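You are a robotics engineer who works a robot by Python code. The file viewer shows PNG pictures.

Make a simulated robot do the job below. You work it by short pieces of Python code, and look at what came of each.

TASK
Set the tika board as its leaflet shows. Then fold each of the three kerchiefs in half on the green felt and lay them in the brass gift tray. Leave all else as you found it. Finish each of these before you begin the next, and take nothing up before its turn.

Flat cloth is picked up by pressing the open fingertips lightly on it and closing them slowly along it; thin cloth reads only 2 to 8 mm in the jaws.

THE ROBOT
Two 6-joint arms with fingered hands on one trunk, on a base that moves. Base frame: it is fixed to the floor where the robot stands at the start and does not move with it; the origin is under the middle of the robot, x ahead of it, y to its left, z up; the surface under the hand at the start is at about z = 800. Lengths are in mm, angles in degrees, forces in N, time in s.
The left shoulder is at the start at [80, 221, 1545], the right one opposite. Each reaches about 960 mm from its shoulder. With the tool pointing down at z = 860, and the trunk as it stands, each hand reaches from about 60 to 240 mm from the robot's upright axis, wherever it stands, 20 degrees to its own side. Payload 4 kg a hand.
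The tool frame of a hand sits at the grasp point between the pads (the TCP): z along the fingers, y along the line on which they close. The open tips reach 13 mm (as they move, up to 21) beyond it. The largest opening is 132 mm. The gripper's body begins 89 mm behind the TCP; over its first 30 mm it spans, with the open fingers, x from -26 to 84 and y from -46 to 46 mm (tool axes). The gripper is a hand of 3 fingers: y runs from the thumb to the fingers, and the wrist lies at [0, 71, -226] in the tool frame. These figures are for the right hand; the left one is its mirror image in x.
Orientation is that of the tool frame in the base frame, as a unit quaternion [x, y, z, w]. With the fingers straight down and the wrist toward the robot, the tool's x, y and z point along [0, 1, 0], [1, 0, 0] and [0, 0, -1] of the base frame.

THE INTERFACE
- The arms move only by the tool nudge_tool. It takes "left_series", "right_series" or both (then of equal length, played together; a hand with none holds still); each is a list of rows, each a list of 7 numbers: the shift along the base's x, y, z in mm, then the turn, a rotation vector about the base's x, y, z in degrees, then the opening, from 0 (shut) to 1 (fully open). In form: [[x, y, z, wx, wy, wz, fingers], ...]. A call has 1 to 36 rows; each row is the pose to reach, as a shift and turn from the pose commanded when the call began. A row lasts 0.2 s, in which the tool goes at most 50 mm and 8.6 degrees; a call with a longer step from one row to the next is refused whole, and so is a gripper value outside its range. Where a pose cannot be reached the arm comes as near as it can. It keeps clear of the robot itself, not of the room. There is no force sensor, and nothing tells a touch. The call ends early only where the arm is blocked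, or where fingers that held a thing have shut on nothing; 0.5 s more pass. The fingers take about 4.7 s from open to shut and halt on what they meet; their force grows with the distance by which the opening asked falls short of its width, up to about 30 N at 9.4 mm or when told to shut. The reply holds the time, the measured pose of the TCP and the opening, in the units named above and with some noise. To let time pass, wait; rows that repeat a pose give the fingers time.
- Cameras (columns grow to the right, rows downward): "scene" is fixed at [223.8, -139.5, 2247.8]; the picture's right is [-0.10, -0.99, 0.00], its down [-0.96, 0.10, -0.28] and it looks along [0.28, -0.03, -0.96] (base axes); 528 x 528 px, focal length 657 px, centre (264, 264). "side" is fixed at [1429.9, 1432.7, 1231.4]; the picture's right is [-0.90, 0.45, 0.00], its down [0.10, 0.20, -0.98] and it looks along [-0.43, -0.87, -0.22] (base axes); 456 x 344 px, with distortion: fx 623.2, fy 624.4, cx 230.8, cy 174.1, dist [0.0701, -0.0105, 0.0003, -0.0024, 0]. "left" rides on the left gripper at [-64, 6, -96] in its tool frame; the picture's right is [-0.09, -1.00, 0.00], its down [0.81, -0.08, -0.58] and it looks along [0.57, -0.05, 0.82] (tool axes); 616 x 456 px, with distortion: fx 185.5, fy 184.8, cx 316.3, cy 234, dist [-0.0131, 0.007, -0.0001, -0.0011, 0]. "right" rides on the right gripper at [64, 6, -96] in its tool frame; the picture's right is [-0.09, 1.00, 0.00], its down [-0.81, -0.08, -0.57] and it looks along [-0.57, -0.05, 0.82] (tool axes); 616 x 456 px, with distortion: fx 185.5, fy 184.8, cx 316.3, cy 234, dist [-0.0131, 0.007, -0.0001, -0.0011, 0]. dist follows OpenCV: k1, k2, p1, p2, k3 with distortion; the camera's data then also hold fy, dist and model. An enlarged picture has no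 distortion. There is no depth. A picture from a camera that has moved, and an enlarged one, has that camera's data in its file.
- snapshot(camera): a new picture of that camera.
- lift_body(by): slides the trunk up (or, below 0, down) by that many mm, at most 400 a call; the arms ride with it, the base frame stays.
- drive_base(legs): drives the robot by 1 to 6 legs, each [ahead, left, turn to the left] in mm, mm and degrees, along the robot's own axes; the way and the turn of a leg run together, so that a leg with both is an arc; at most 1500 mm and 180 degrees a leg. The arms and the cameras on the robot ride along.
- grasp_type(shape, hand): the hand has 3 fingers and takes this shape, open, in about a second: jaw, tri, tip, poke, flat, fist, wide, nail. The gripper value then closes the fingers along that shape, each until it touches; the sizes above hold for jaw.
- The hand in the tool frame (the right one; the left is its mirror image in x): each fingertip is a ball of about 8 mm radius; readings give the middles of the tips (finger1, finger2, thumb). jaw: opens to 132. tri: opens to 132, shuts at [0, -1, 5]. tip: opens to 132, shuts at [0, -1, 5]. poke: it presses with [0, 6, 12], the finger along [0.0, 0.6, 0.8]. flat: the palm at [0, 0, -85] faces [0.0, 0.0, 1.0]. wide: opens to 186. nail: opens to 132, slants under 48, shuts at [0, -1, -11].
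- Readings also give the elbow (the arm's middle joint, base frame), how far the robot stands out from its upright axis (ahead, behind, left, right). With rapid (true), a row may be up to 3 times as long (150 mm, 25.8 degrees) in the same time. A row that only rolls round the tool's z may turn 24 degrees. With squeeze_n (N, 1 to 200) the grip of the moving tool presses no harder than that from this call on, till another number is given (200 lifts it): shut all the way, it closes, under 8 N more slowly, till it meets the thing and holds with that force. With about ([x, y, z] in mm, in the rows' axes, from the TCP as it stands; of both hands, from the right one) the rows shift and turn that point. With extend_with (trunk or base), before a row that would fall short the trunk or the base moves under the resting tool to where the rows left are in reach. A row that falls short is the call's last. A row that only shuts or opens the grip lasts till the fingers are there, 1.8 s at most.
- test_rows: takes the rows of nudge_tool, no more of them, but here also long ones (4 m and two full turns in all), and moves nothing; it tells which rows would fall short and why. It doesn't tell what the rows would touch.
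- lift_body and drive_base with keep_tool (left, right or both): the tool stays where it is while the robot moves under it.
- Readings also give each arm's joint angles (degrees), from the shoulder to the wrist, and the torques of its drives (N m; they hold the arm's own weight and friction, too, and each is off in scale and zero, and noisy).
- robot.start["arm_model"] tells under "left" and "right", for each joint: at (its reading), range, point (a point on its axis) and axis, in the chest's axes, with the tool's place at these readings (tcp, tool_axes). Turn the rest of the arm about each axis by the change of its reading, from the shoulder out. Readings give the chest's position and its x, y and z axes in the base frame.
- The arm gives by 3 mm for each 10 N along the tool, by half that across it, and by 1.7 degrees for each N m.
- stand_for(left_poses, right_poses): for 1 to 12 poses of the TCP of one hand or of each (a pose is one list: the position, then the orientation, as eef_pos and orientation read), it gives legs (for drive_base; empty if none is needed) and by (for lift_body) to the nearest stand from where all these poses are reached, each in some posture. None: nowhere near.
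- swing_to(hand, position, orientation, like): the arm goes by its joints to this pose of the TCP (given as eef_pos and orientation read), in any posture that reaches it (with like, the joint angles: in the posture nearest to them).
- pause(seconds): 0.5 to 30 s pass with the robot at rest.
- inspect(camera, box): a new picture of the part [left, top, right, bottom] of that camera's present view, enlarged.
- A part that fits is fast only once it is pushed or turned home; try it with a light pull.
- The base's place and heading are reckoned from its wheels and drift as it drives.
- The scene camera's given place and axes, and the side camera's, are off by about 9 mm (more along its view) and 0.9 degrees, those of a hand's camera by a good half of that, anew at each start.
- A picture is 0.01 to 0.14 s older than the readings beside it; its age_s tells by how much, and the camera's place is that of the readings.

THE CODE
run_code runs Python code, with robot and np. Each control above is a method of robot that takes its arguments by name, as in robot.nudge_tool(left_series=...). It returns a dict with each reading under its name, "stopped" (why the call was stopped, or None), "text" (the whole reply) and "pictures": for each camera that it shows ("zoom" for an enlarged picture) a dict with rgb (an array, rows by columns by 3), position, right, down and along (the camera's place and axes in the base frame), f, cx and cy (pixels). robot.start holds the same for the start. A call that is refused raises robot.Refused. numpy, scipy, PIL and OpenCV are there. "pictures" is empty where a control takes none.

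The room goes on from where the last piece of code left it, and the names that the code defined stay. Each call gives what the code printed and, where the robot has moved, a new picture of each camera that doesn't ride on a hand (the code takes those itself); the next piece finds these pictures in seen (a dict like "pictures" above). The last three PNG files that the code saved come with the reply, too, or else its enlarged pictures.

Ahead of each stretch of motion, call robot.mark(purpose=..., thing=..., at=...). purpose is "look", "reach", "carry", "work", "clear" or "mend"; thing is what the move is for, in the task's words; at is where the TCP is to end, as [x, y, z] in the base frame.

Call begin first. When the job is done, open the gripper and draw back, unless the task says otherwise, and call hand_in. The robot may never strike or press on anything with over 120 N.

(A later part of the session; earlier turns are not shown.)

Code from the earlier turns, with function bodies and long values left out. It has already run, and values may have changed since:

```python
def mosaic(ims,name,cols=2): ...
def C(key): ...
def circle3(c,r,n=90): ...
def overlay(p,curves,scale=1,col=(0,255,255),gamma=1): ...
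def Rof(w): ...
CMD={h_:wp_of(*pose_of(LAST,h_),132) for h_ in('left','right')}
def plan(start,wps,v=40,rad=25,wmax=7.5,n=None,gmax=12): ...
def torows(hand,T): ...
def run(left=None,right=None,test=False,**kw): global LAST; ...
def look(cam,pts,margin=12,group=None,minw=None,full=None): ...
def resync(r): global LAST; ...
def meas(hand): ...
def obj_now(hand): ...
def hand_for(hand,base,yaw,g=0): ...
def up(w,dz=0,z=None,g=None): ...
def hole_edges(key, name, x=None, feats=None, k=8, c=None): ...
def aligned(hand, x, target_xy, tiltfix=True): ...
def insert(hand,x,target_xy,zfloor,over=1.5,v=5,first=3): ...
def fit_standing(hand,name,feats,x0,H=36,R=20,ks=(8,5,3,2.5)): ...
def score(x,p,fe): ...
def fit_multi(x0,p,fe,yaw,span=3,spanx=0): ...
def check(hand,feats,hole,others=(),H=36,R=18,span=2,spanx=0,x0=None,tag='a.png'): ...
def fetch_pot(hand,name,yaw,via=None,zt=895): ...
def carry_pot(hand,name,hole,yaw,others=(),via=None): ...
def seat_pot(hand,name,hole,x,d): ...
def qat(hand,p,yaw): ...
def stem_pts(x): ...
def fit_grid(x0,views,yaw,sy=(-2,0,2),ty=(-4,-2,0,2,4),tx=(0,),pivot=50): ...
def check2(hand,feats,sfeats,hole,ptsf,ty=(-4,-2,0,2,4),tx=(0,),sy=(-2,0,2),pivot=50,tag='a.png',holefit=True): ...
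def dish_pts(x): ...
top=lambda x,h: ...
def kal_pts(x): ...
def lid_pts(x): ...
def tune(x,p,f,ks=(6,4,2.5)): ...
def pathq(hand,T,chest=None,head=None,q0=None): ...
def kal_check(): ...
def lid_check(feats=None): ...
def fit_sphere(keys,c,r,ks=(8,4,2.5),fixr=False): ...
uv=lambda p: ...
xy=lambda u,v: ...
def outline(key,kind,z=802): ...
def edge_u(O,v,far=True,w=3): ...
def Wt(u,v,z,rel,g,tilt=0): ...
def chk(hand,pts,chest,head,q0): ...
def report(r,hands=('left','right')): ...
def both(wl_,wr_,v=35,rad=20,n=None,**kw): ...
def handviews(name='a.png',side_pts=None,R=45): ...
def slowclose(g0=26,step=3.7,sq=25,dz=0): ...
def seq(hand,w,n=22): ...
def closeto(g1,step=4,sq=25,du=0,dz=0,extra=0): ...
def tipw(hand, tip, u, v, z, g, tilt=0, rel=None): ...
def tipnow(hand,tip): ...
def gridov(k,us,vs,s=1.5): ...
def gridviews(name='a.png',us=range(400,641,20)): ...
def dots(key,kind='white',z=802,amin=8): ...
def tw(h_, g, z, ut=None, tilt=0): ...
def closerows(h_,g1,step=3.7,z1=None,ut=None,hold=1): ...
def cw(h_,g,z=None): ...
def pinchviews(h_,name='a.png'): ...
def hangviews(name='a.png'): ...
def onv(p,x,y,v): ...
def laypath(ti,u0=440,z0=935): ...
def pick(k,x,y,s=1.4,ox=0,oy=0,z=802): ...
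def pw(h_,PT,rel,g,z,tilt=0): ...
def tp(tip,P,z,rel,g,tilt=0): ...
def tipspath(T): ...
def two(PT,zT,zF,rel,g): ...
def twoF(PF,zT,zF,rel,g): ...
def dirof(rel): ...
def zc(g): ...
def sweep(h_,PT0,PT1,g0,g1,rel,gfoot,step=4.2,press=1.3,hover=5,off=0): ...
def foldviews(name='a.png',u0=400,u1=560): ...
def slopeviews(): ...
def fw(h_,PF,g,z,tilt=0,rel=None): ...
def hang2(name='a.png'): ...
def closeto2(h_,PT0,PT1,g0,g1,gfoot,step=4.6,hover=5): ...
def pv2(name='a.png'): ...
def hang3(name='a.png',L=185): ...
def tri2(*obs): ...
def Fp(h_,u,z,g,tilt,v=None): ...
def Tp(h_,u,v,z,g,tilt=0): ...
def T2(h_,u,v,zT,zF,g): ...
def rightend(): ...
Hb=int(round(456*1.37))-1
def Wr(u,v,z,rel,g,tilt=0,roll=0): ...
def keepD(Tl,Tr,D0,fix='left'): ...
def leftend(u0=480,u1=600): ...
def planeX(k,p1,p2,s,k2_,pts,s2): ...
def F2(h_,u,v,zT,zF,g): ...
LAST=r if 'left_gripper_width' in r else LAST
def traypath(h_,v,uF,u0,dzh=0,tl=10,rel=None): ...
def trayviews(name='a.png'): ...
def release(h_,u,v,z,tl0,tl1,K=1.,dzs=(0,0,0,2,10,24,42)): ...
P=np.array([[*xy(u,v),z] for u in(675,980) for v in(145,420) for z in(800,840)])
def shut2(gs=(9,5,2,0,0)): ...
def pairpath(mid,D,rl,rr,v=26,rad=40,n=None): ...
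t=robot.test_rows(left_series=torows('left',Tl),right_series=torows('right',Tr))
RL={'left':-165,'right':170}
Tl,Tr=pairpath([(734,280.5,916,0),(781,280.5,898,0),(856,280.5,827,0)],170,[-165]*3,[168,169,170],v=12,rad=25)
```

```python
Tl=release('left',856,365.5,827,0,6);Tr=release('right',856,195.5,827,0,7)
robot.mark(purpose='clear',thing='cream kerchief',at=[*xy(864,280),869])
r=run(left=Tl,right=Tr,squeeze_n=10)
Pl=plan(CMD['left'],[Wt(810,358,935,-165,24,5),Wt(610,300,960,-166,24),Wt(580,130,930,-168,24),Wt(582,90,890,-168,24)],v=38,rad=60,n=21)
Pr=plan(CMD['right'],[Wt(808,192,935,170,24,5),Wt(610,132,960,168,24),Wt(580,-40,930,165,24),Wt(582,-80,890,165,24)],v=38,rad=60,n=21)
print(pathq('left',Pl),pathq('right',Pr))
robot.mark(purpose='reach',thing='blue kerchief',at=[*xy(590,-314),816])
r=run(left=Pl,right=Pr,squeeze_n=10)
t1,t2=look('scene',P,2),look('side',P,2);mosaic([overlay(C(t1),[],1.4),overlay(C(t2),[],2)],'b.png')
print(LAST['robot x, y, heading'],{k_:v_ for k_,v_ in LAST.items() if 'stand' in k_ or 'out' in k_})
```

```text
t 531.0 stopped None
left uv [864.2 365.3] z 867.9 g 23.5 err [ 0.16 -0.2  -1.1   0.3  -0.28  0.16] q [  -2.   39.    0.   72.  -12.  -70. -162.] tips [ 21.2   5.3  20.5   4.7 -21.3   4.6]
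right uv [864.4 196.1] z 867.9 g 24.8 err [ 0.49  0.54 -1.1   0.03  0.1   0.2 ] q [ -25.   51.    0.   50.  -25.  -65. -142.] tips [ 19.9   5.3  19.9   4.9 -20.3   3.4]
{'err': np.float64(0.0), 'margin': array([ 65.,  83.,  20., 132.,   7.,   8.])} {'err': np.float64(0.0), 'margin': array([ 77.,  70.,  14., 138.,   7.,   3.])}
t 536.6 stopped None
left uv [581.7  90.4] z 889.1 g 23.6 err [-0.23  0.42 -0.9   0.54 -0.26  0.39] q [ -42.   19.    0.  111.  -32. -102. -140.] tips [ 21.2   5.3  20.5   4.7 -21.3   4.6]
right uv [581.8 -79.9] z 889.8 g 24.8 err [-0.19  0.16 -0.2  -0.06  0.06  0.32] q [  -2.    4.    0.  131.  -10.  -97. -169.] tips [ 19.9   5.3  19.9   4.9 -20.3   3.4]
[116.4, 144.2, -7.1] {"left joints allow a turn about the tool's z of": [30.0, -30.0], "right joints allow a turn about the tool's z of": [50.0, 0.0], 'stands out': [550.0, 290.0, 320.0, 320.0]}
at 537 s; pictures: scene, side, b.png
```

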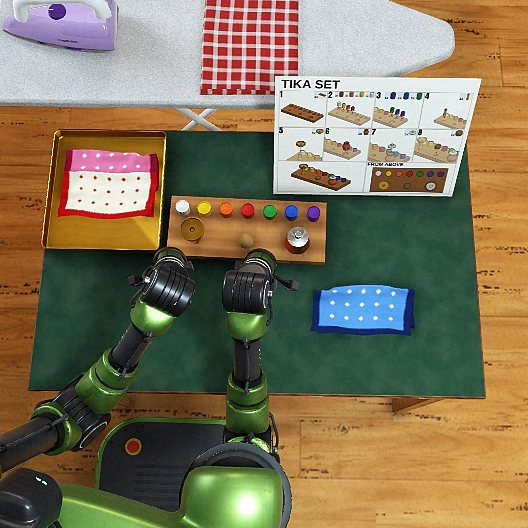

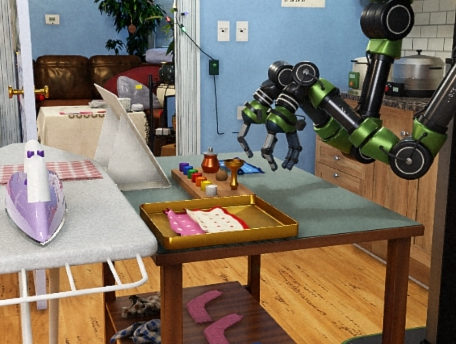

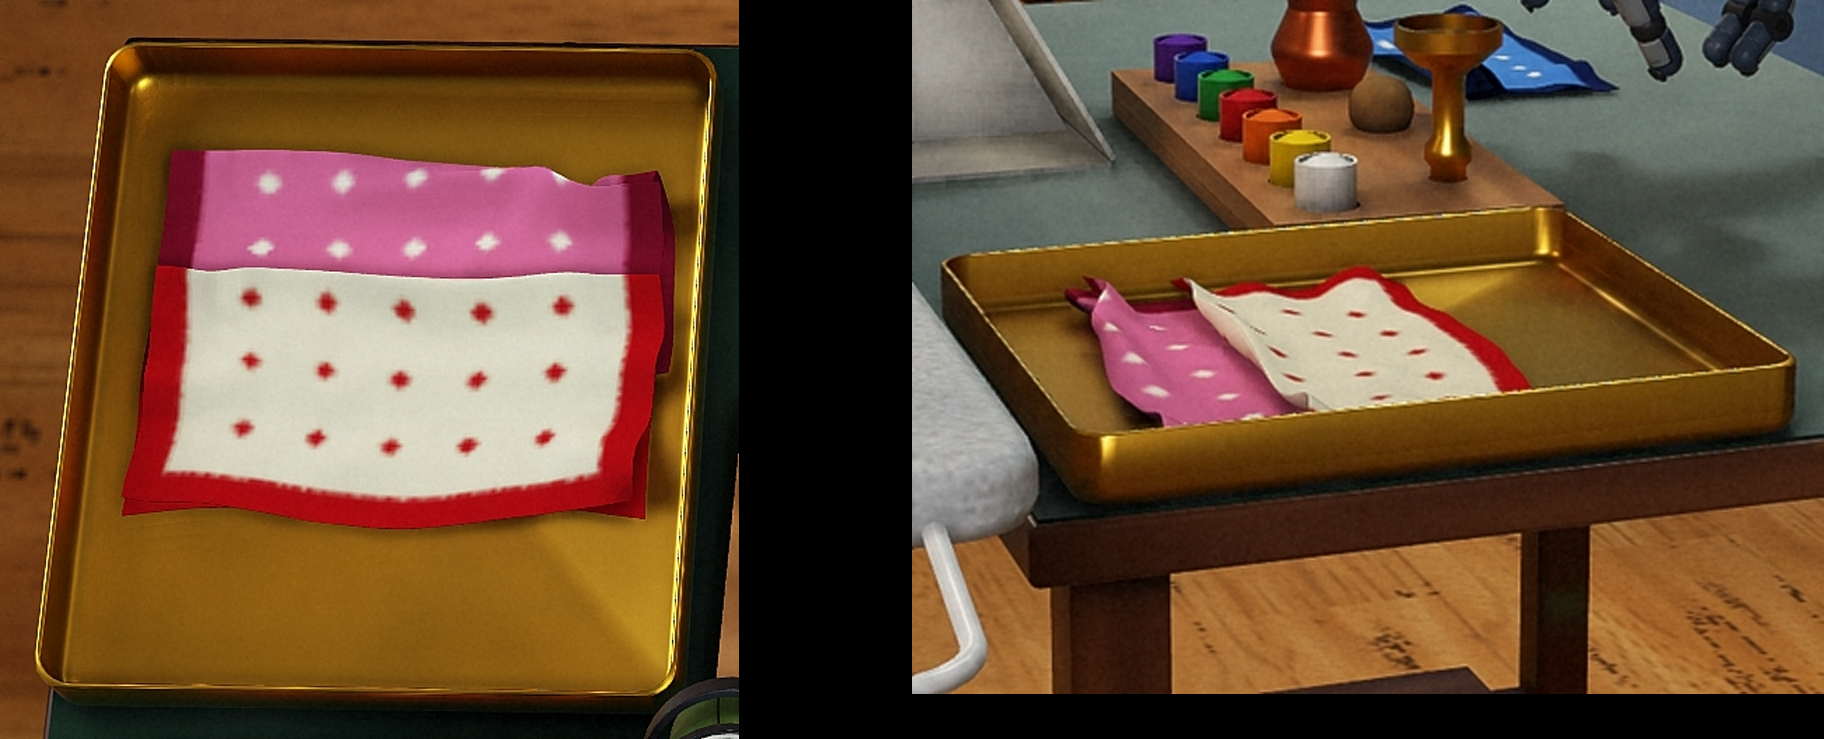

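```python
r=robot.drive_base(legs=[[2,-319,0]]);print(r['stopped'],r['robot x, y, heading']);resync(r)
for h_ in CMD: print(h_,uv(CMD[h_]),CMD[h_][2:].round(1))
VB={'left':-215,'right':-412}
kl,kr,k,k2=gridviews('a.png',range(480,641,20))
```

```text
None [85.3, -178.0, -6.5]
left [ 585.34 -230.89] [ 889.5 -173.7    0.     0.    24. ]
right [ 587.67 -400.77] [889.3 158.8   0.    0.   24. ]
at 539 s; pictures: scene, side, a.png
```

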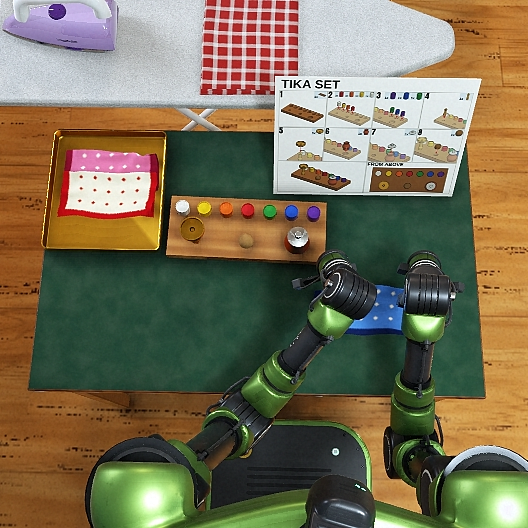

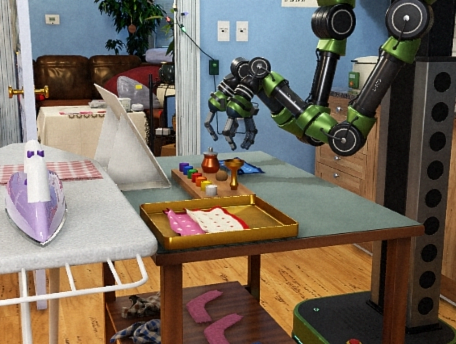

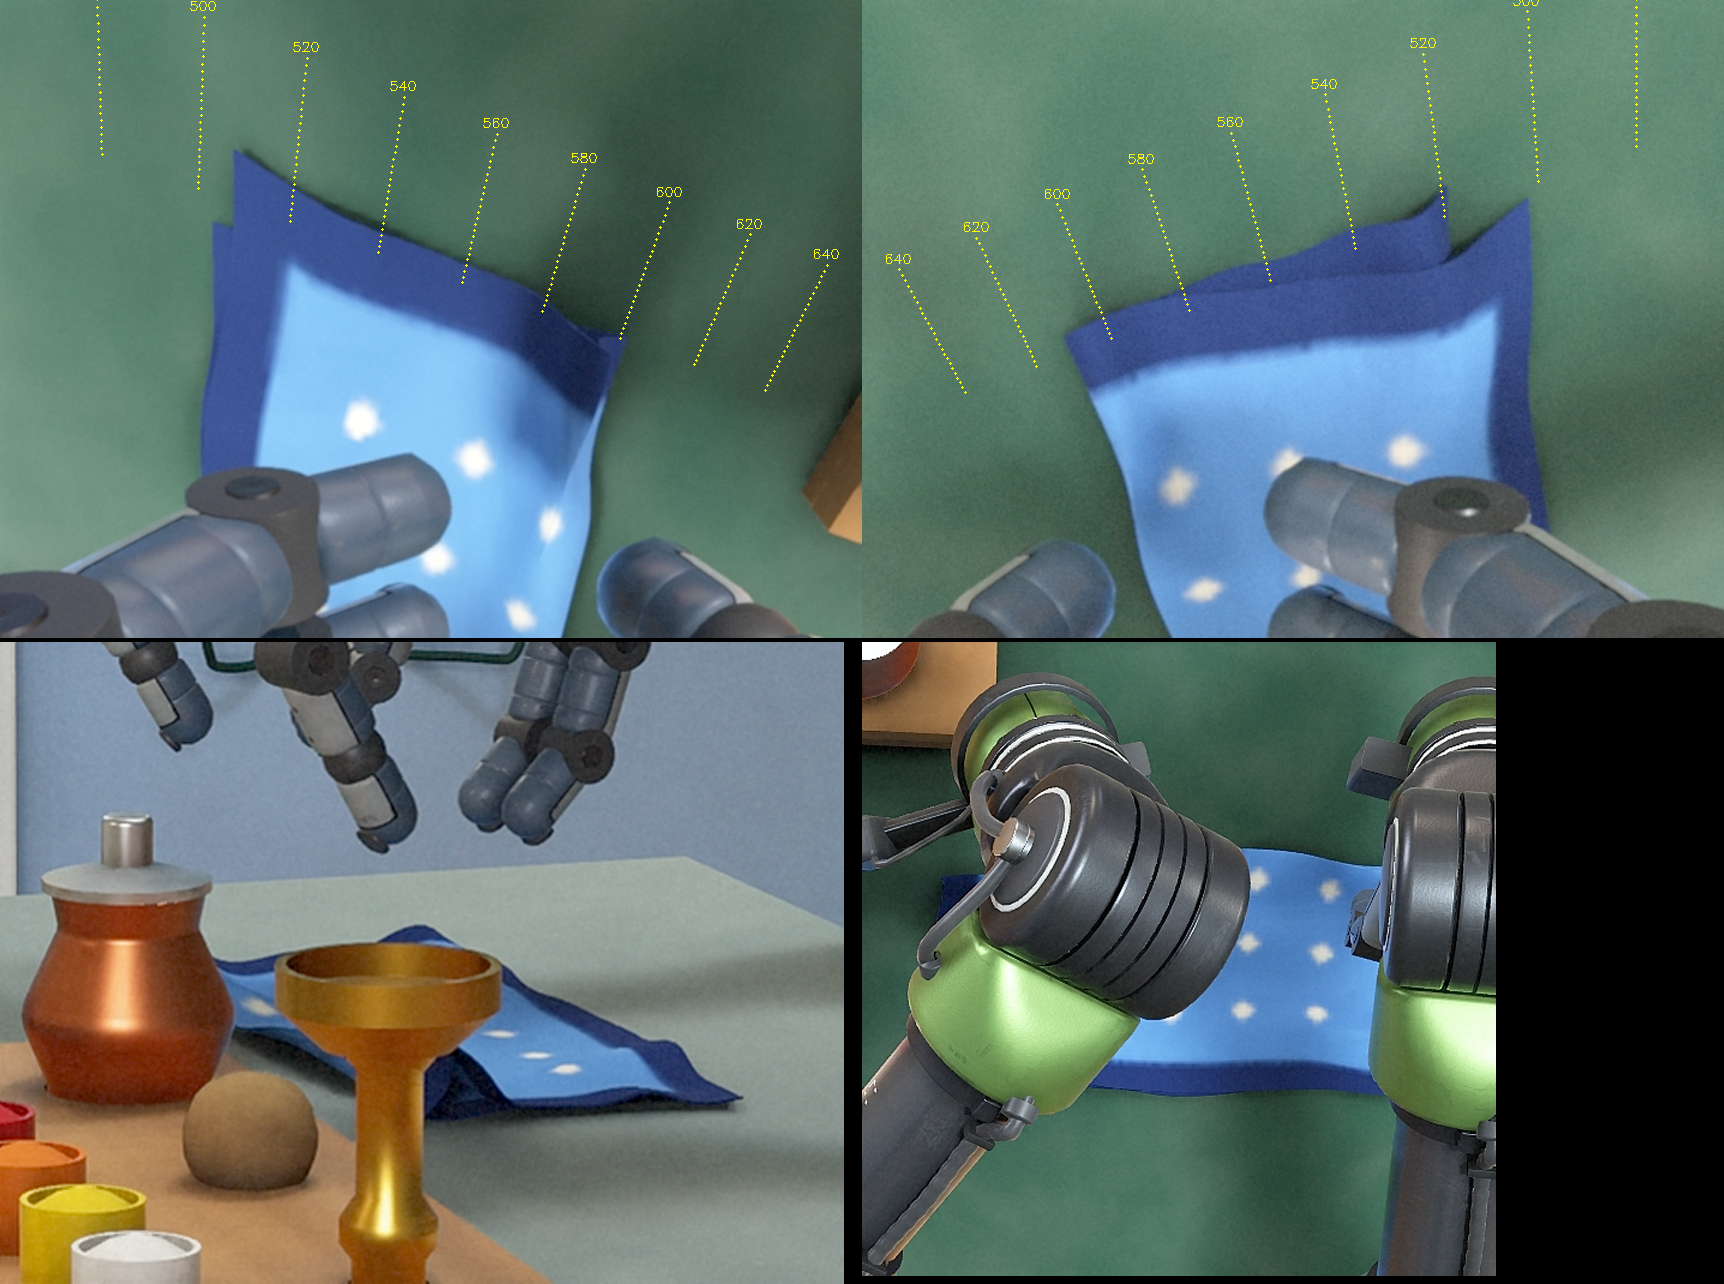

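```python
a=look('right',np.array([[*xy(u,v),z] for u in(560,630) for v in(-430,-360) for z in(800,830)]),1,minw=60)
b=look('left',np.array([[*xy(u,v),z] for u in(560,635) for v in(-430,-360) for z in(800,830)]),1,minw=60)
c=look('left',np.array([[*xy(u,v),z] for u in(555,625) for v in(-265,-195) for z in(800,830)]),1,minw=60)
d=look('right',np.array([[*xy(u,v),z] for u in(555,625) for v in(-265,-195) for z in(800,830)]),1,minw=60)
mosaic([overlay(C(a),[],1.37,gamma=.9),overlay(C(b),[],1.37,gamma=.8)[::-1],overlay(C(c),[],1.37,gamma=.9),overlay(C(d),[],1.37,gamma=.8)[::-1]],'a.png')
```

```text
at 539 s; pictures: a.png
```

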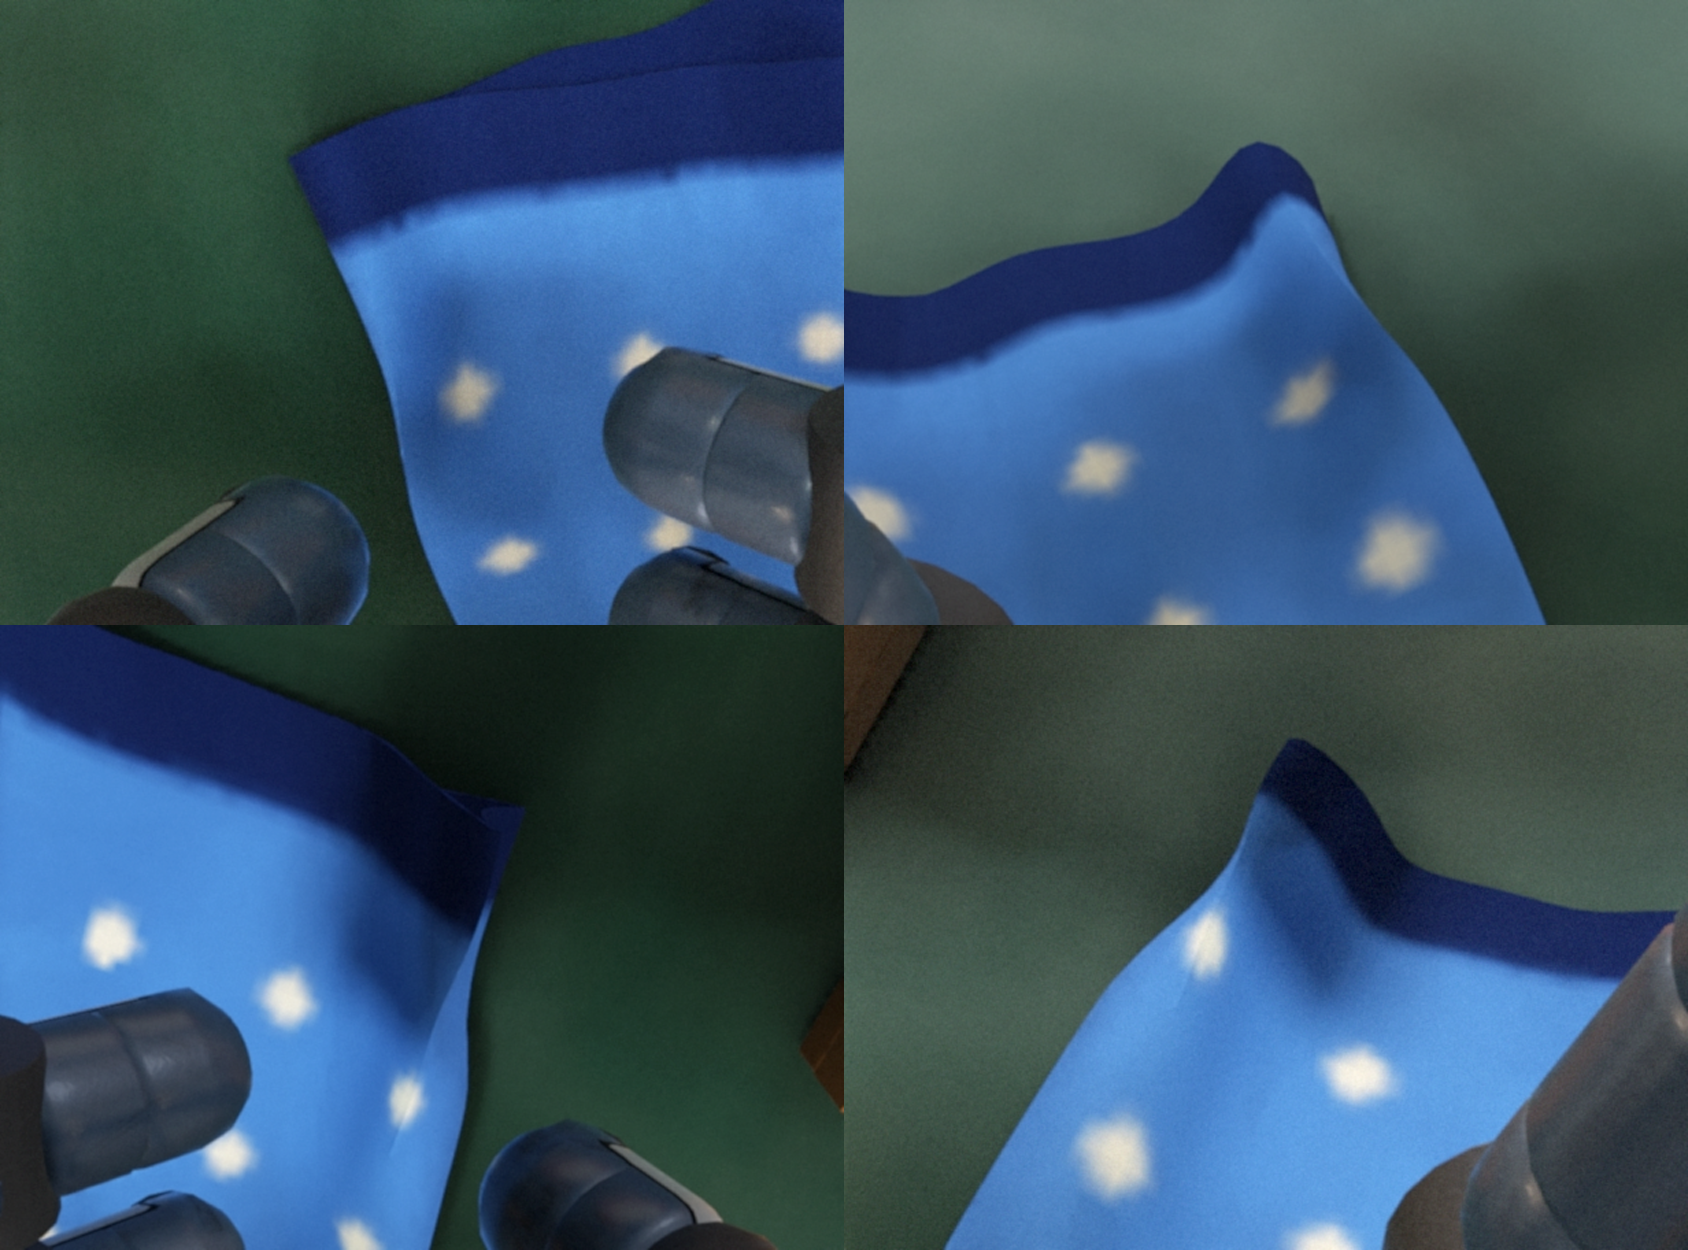

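```python
print('L crest end',tri2((c,497,830-625,1.37),(d,1295-844,Hb-(742-625),1.37)),'L dot',tri2((c,406,1100-625,1.37),(d,1207-844,Hb-(943-625),1.37)),'L dot2',tri2((c,287,997-625,1.37),(d,1357-844,Hb-(1075-625),1.37)))
print('L front',[pick(c,x,y-625,s=1.37,z=806) for x,y in((523,808),(485,930),(468,1020),(467,1090))])
print('R dot',tri2((a,468,395,1.37),(b,1305-844,Hb-395,1.37)),'R dot c4',tri2((a,508,555,1.37),(b,1397-844,Hb-552,1.37)))
print('R crest',planeX(a,(290,158),(450,97),1.37,b,[(1260-844,Hb-143),(1185-844,Hb-213)],1.37))
print('R front',[pick(a,x,y,s=1.37,z=810) for x,y in((290,158),(335,260),(385,370),(405,470))])
print('corners',pick(kl,234,150),pick(kl,213,223),pick(kr,1446,184,ox=862),pick(kr,1528,198,ox=862))
```

```text
L crest end (array([ 594.8, -204.5,  824.1]), [0.3, 0.3]) L dot (array([ 596.2, -248.7,  822.1]), [0.3, 0.3]) L dot2 (array([ 573.8, -245.1,  803.8]), [0.0, 0.0])
L front [array([ 600.5, -203.7]), array([ 601.7, -223.1]), array([ 604.4, -238.5]), array([ 608.8, -250.9])]
R dot (array([ 597.6, -381.8,  806.8]), [0.2, 0.2]) R dot c4 (array([ 601.8, -348.8,  806.9]), [0.3, 0.3])
R crest [[ 603.1 -428.6  815. ]
 [ 590.2 -427.2  806.8]]
R front [array([ 608.5, -427.7]), array([ 608.5, -411.5]), array([ 608.2, -391.9]), array([ 612.1, -373.4])]
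corners [ 507.1 -195.3] [ 503.5 -210.8] [ 518.8 -428. ] [ 502.2 -419.5]
at 539 s; pictures: none, as the robot has not moved
```

```python
RL={'left':-168,'right':166}
Tl,Tr=both([F2('left',573,-230,838,838,26),F2('left',573,-230,810.8,811.3,26)],[F2('right',578,-396,835,835,33),F2('right',578,-396,810.8,811.5,33)],v=13,rad=8)
f=np.arange(1,5)/4
Tl=np.vstack([Tl,[F2('left',573+4*x,-230,810.5,811.1,26-12*x) for x in f]]);Tr=np.vstack([Tr,[F2('right',578+11*min(1,1.35*x),-396,810.8,811.5,33-17*x) for x in f]])
print(pathq('left',Tl),pathq('right',Tr),tipspath(Tr)[-5:].round(0))
r=run(left=Tl,right=Tr,squeeze_n=25)
def pv4(name='a.png'):
    ims=[]
    for h_ in('left','right'):
        m=meas(h_);ims.append(overlay(C(look(h_,circle3(m[:3]-[0,0,8],35),2)),[],1.37,gamma=.7))
    for h_,o,s in(('left','right',1),('right','left',-1)):
        m=meas(h_);ims.append(overlay(C(look(o,np.array([m[:3]+d for d in([45,0,25],[-45,0,-14],[0,30*s,-14])]),1,minw=60)),[],1.37,gamma=.7)[::-1])
    mosaic(ims,name)
pv4()
```

```text
{'err': np.float64(0.0), 'margin': array([ 65.,  81.,  37., 132.,  14.,  32.])} {'err': np.float64(0.0), 'margin': array([106.,  67.,  17., 154.,  19.,   3.])} [[ 578. -396.  812.  627. -408.  811.]
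 [ 582. -396.  812.  626. -407.  811.]
 [ 585. -396.  812.  626. -406.  811.]
 [ 589. -396.  812.  625. -405.  811.]
 [ 589. -396.  812.  621. -404.  811.]]
t 542.5 stopped None
left uv [ 592.  -226.3] z 815.8 g 12.8 err [ 0.22  0.54  0.43  0.05 -0.12  0.06] q [ -40.   15.    0.  104.  -28.  -92. -136.] tips [ 15.1   6.3  14.8   5.7 -15.7   4. ]
right uv [ 604.8 -399.3] z 816.2 g 16.3 err [ 0.15  0.65  0.48 -0.01  0.05  0.34] q [  -1.    2.    0.  120.   -9.  -86. -167.] tips [ 14.4   4.2  14.    4.5 -11.8   2.3]
at 542 s; pictures: scene, side, a.png
```

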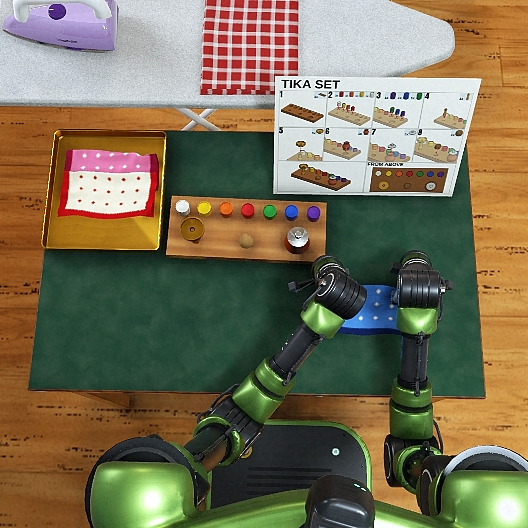

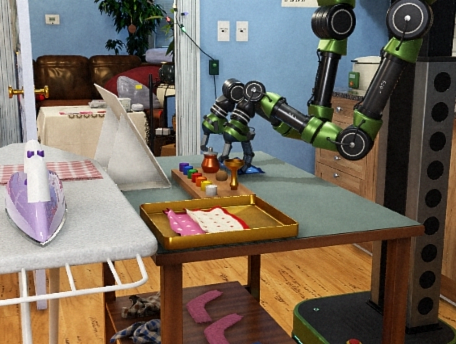

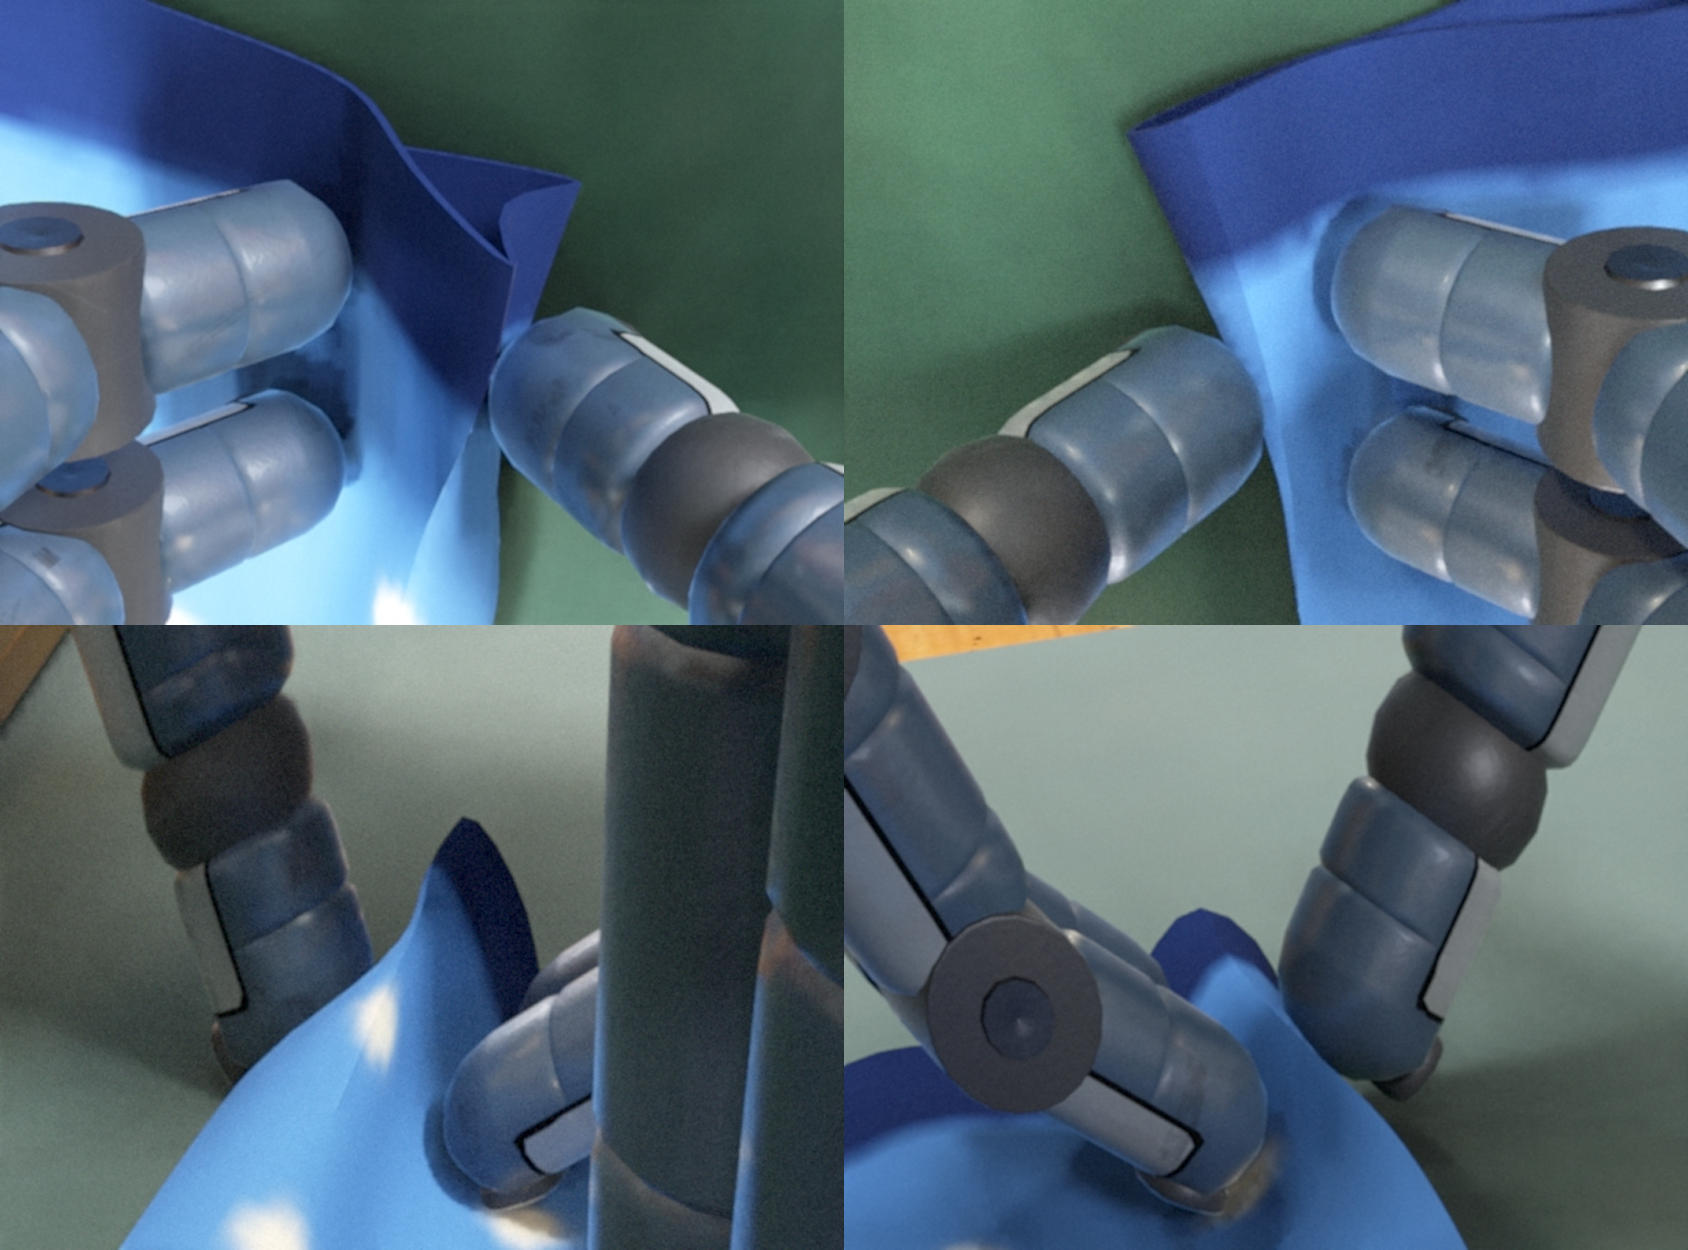

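```python
gs=(12,8,4,0,0)
Tl=np.array([F2('left',577+(14-g)*.35,-230,810.8,811.2,g) for g in gs])
Tr=np.array([F2('right',589-(16-g)*.12,-396,810.3,810.8,g) for g in gs])
r=run(left=Tl,right=Tr,squeeze_n=10);pv4()
```

```text
t 544.2 stopped None
left uv [ 590.2 -227.4] z 815.7 g 8.5 err [ 0.19  0.85  0.13 -0.02 -0.14  0.32] q [ -39.   15.    0.  103.  -27.  -94. -136.] tips [ 7.8  2.7  7.5  1.7 -7.3  0.6]
right uv [ 595.9 -397.2] z 817.0 g 0.0 err [ 0.79  0.75  1.88 -0.01 -0.09  0.15] q [  -1.    2.    0.  121.   -9.  -88. -167.] tips [ 5.   7.6  6.2  7.7 -7.9  6.4]
at 544 s; pictures: scene, side, a.png
```

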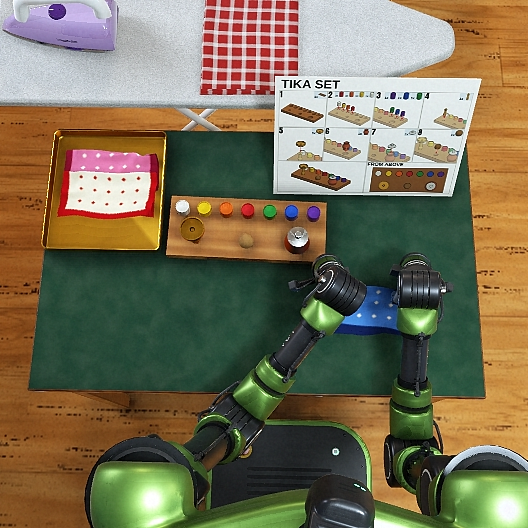

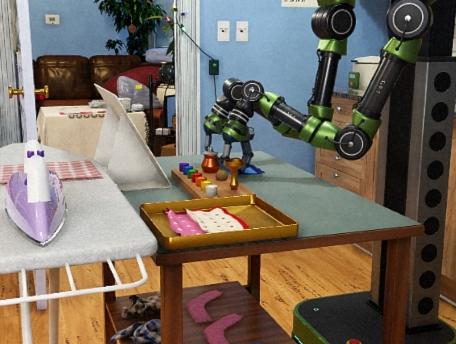

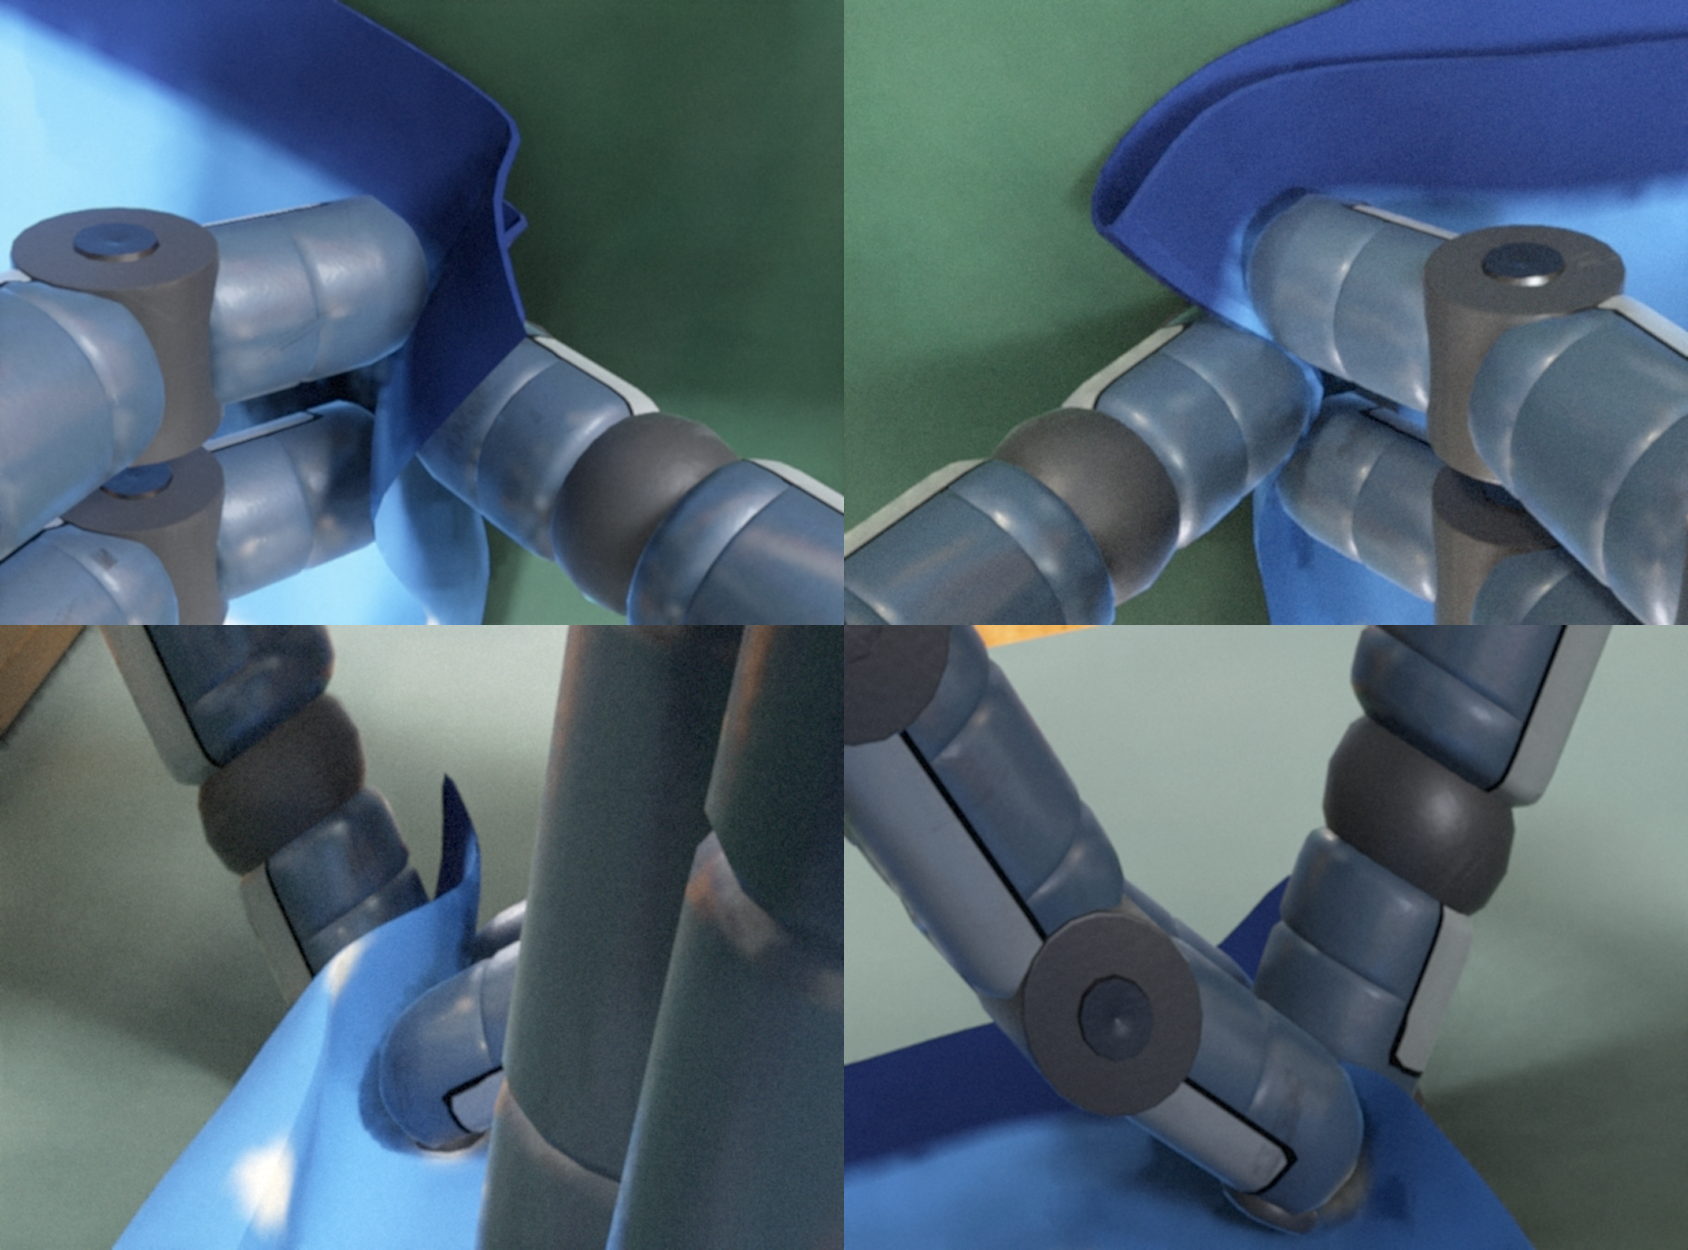

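```python
robot.mark(purpose='carry',thing='blue kerchief',at=[*xy(795,283),827])
Tl,Tr=both([Wt(585,-228,852,RL['left'],0)],[Wt(590,-397,852,RL['right'],0)],v=9)
r=run(left=Tl,right=Tr,squeeze_n=10);pv4()
```

```text
t 546.7 stopped None
left uv [ 585.  -227.2] z 851.9 g 8.3 err [ 0.1   0.8  -0.1  -0.03 -0.35  0.47] q [ -41.   15.    0.  109.  -31.  -96. -138.] tips [ 7.7  2.4  7.5  1.7 -7.3  0.6]
right uv [ 590.2 -396.5] z 852.3 g 0.0 err [0.25 0.42 0.3  0.02 0.25 0.45] q [  -2.    1.    0.  128.  -10.  -90. -168.] tips [ 4.1  6.9  3.1  6.6 -6.8  4.9]
at 547 s; pictures: scene, side, a.png
```

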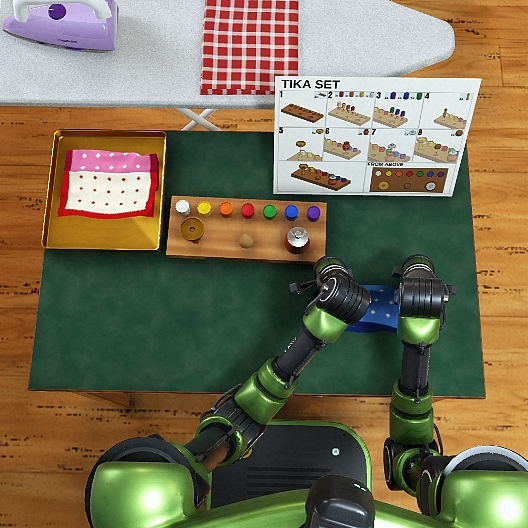

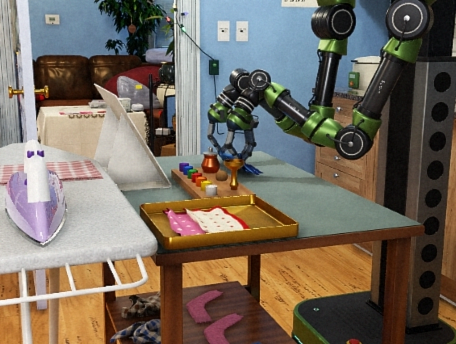

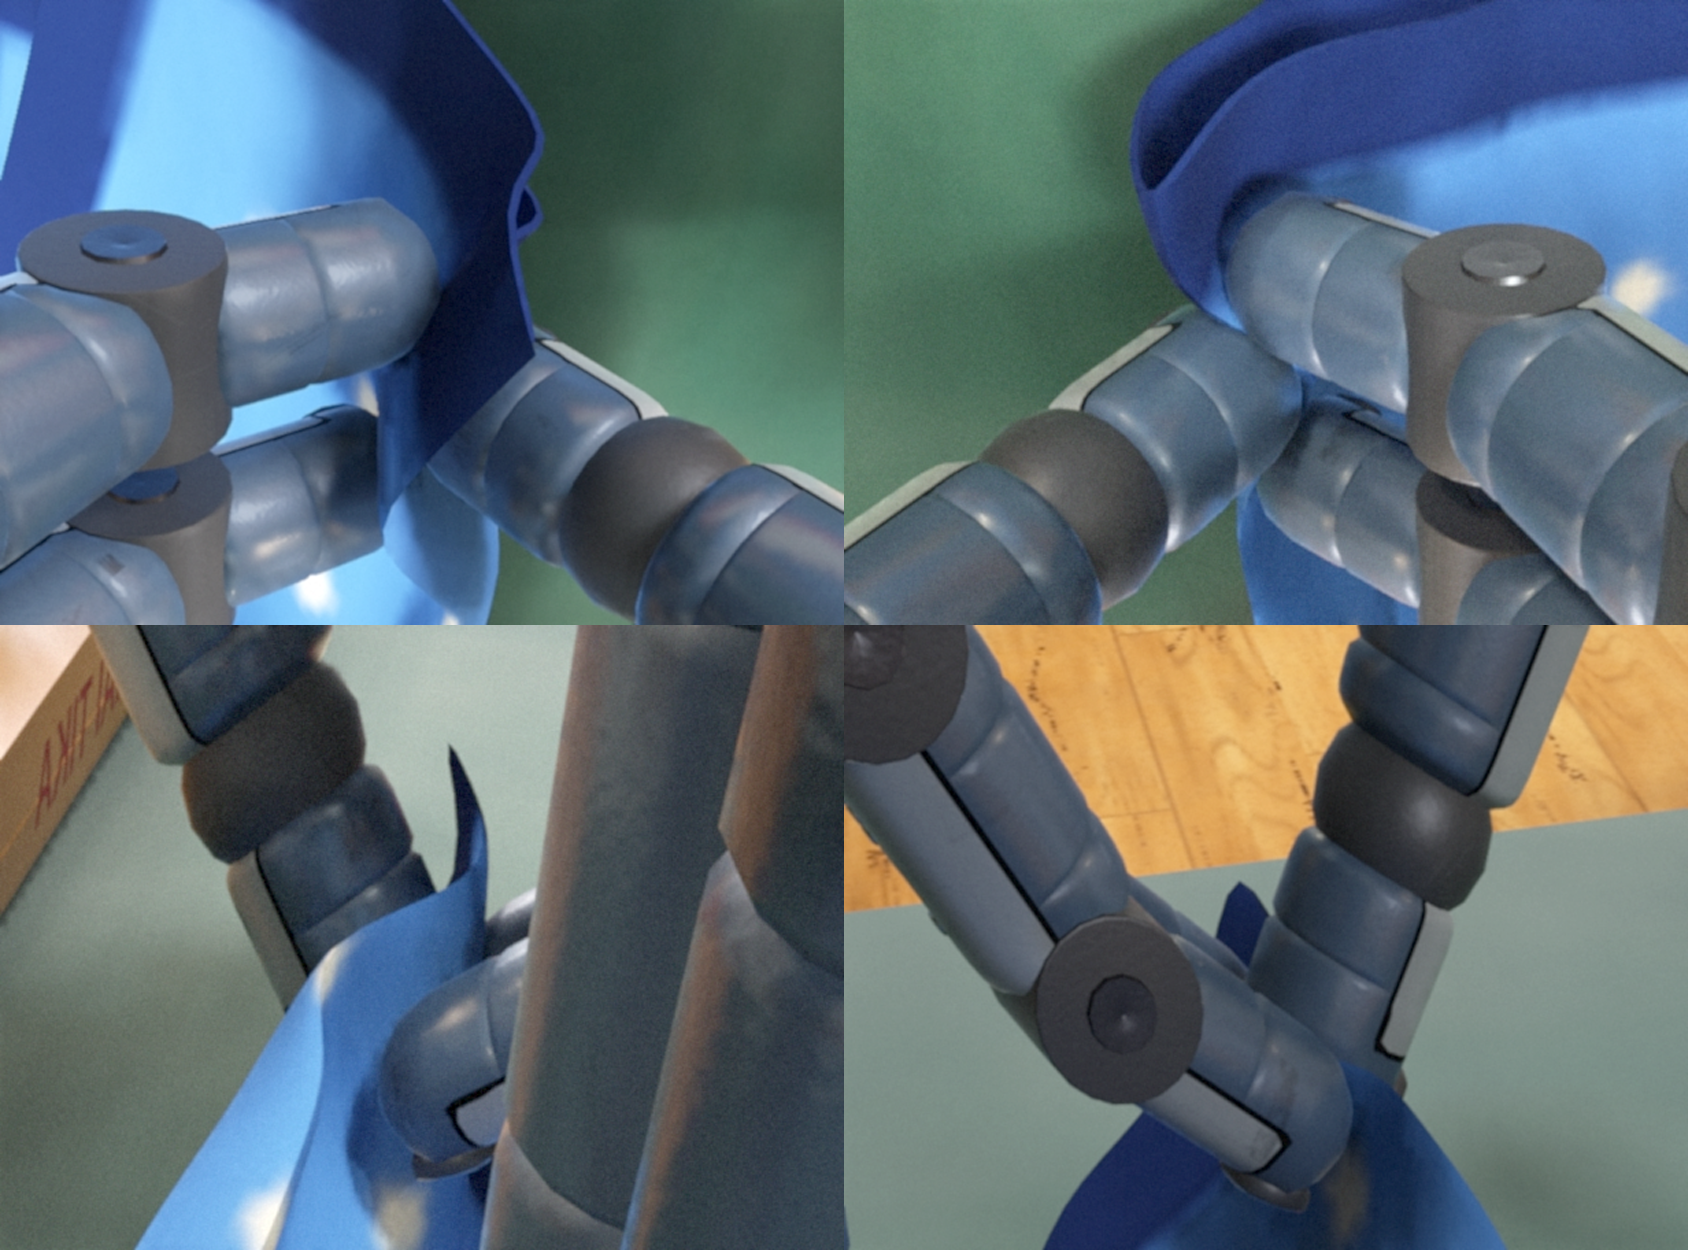

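```python
Tl,Tr=pairpath([(585,-312,944,5)],168,[-168],[165],v=18)
print(pathq('left',Tl),pathq('right',Tr))
r=run(left=Tl,right=Tr,squeeze_n=10);ks=hang3(L=135)
```

```text
{'err': np.float64(0.0), 'margin': array([ 64.,  82.,  31., 128.,  11.,  28.])} {'err': np.float64(0.0), 'margin': array([105.,  67.,  10., 152.,  14.,   3.])}
t 549.0 stopped None
left uv [ 584.6 -227.8] z 944.0 g 8.3 err [-0.4   0.3   0.   -0.02 -0.1   0.47] q [ -43.   21.    0.  117.  -36. -105. -145.] tips [ 7.7  2.4  7.5  1.7 -7.4  1.2]
right uv [ 585.2 -395. ] z 944.1 g 0.0 err [0.3  0.95 0.1  0.   0.24 0.58] q [  -3.    8.    0.  138.  -12. -102. -169.] tips [ 4.1  6.9  3.1  6.6 -6.8  4.9]
at 549 s; pictures: scene, side, a.png
```

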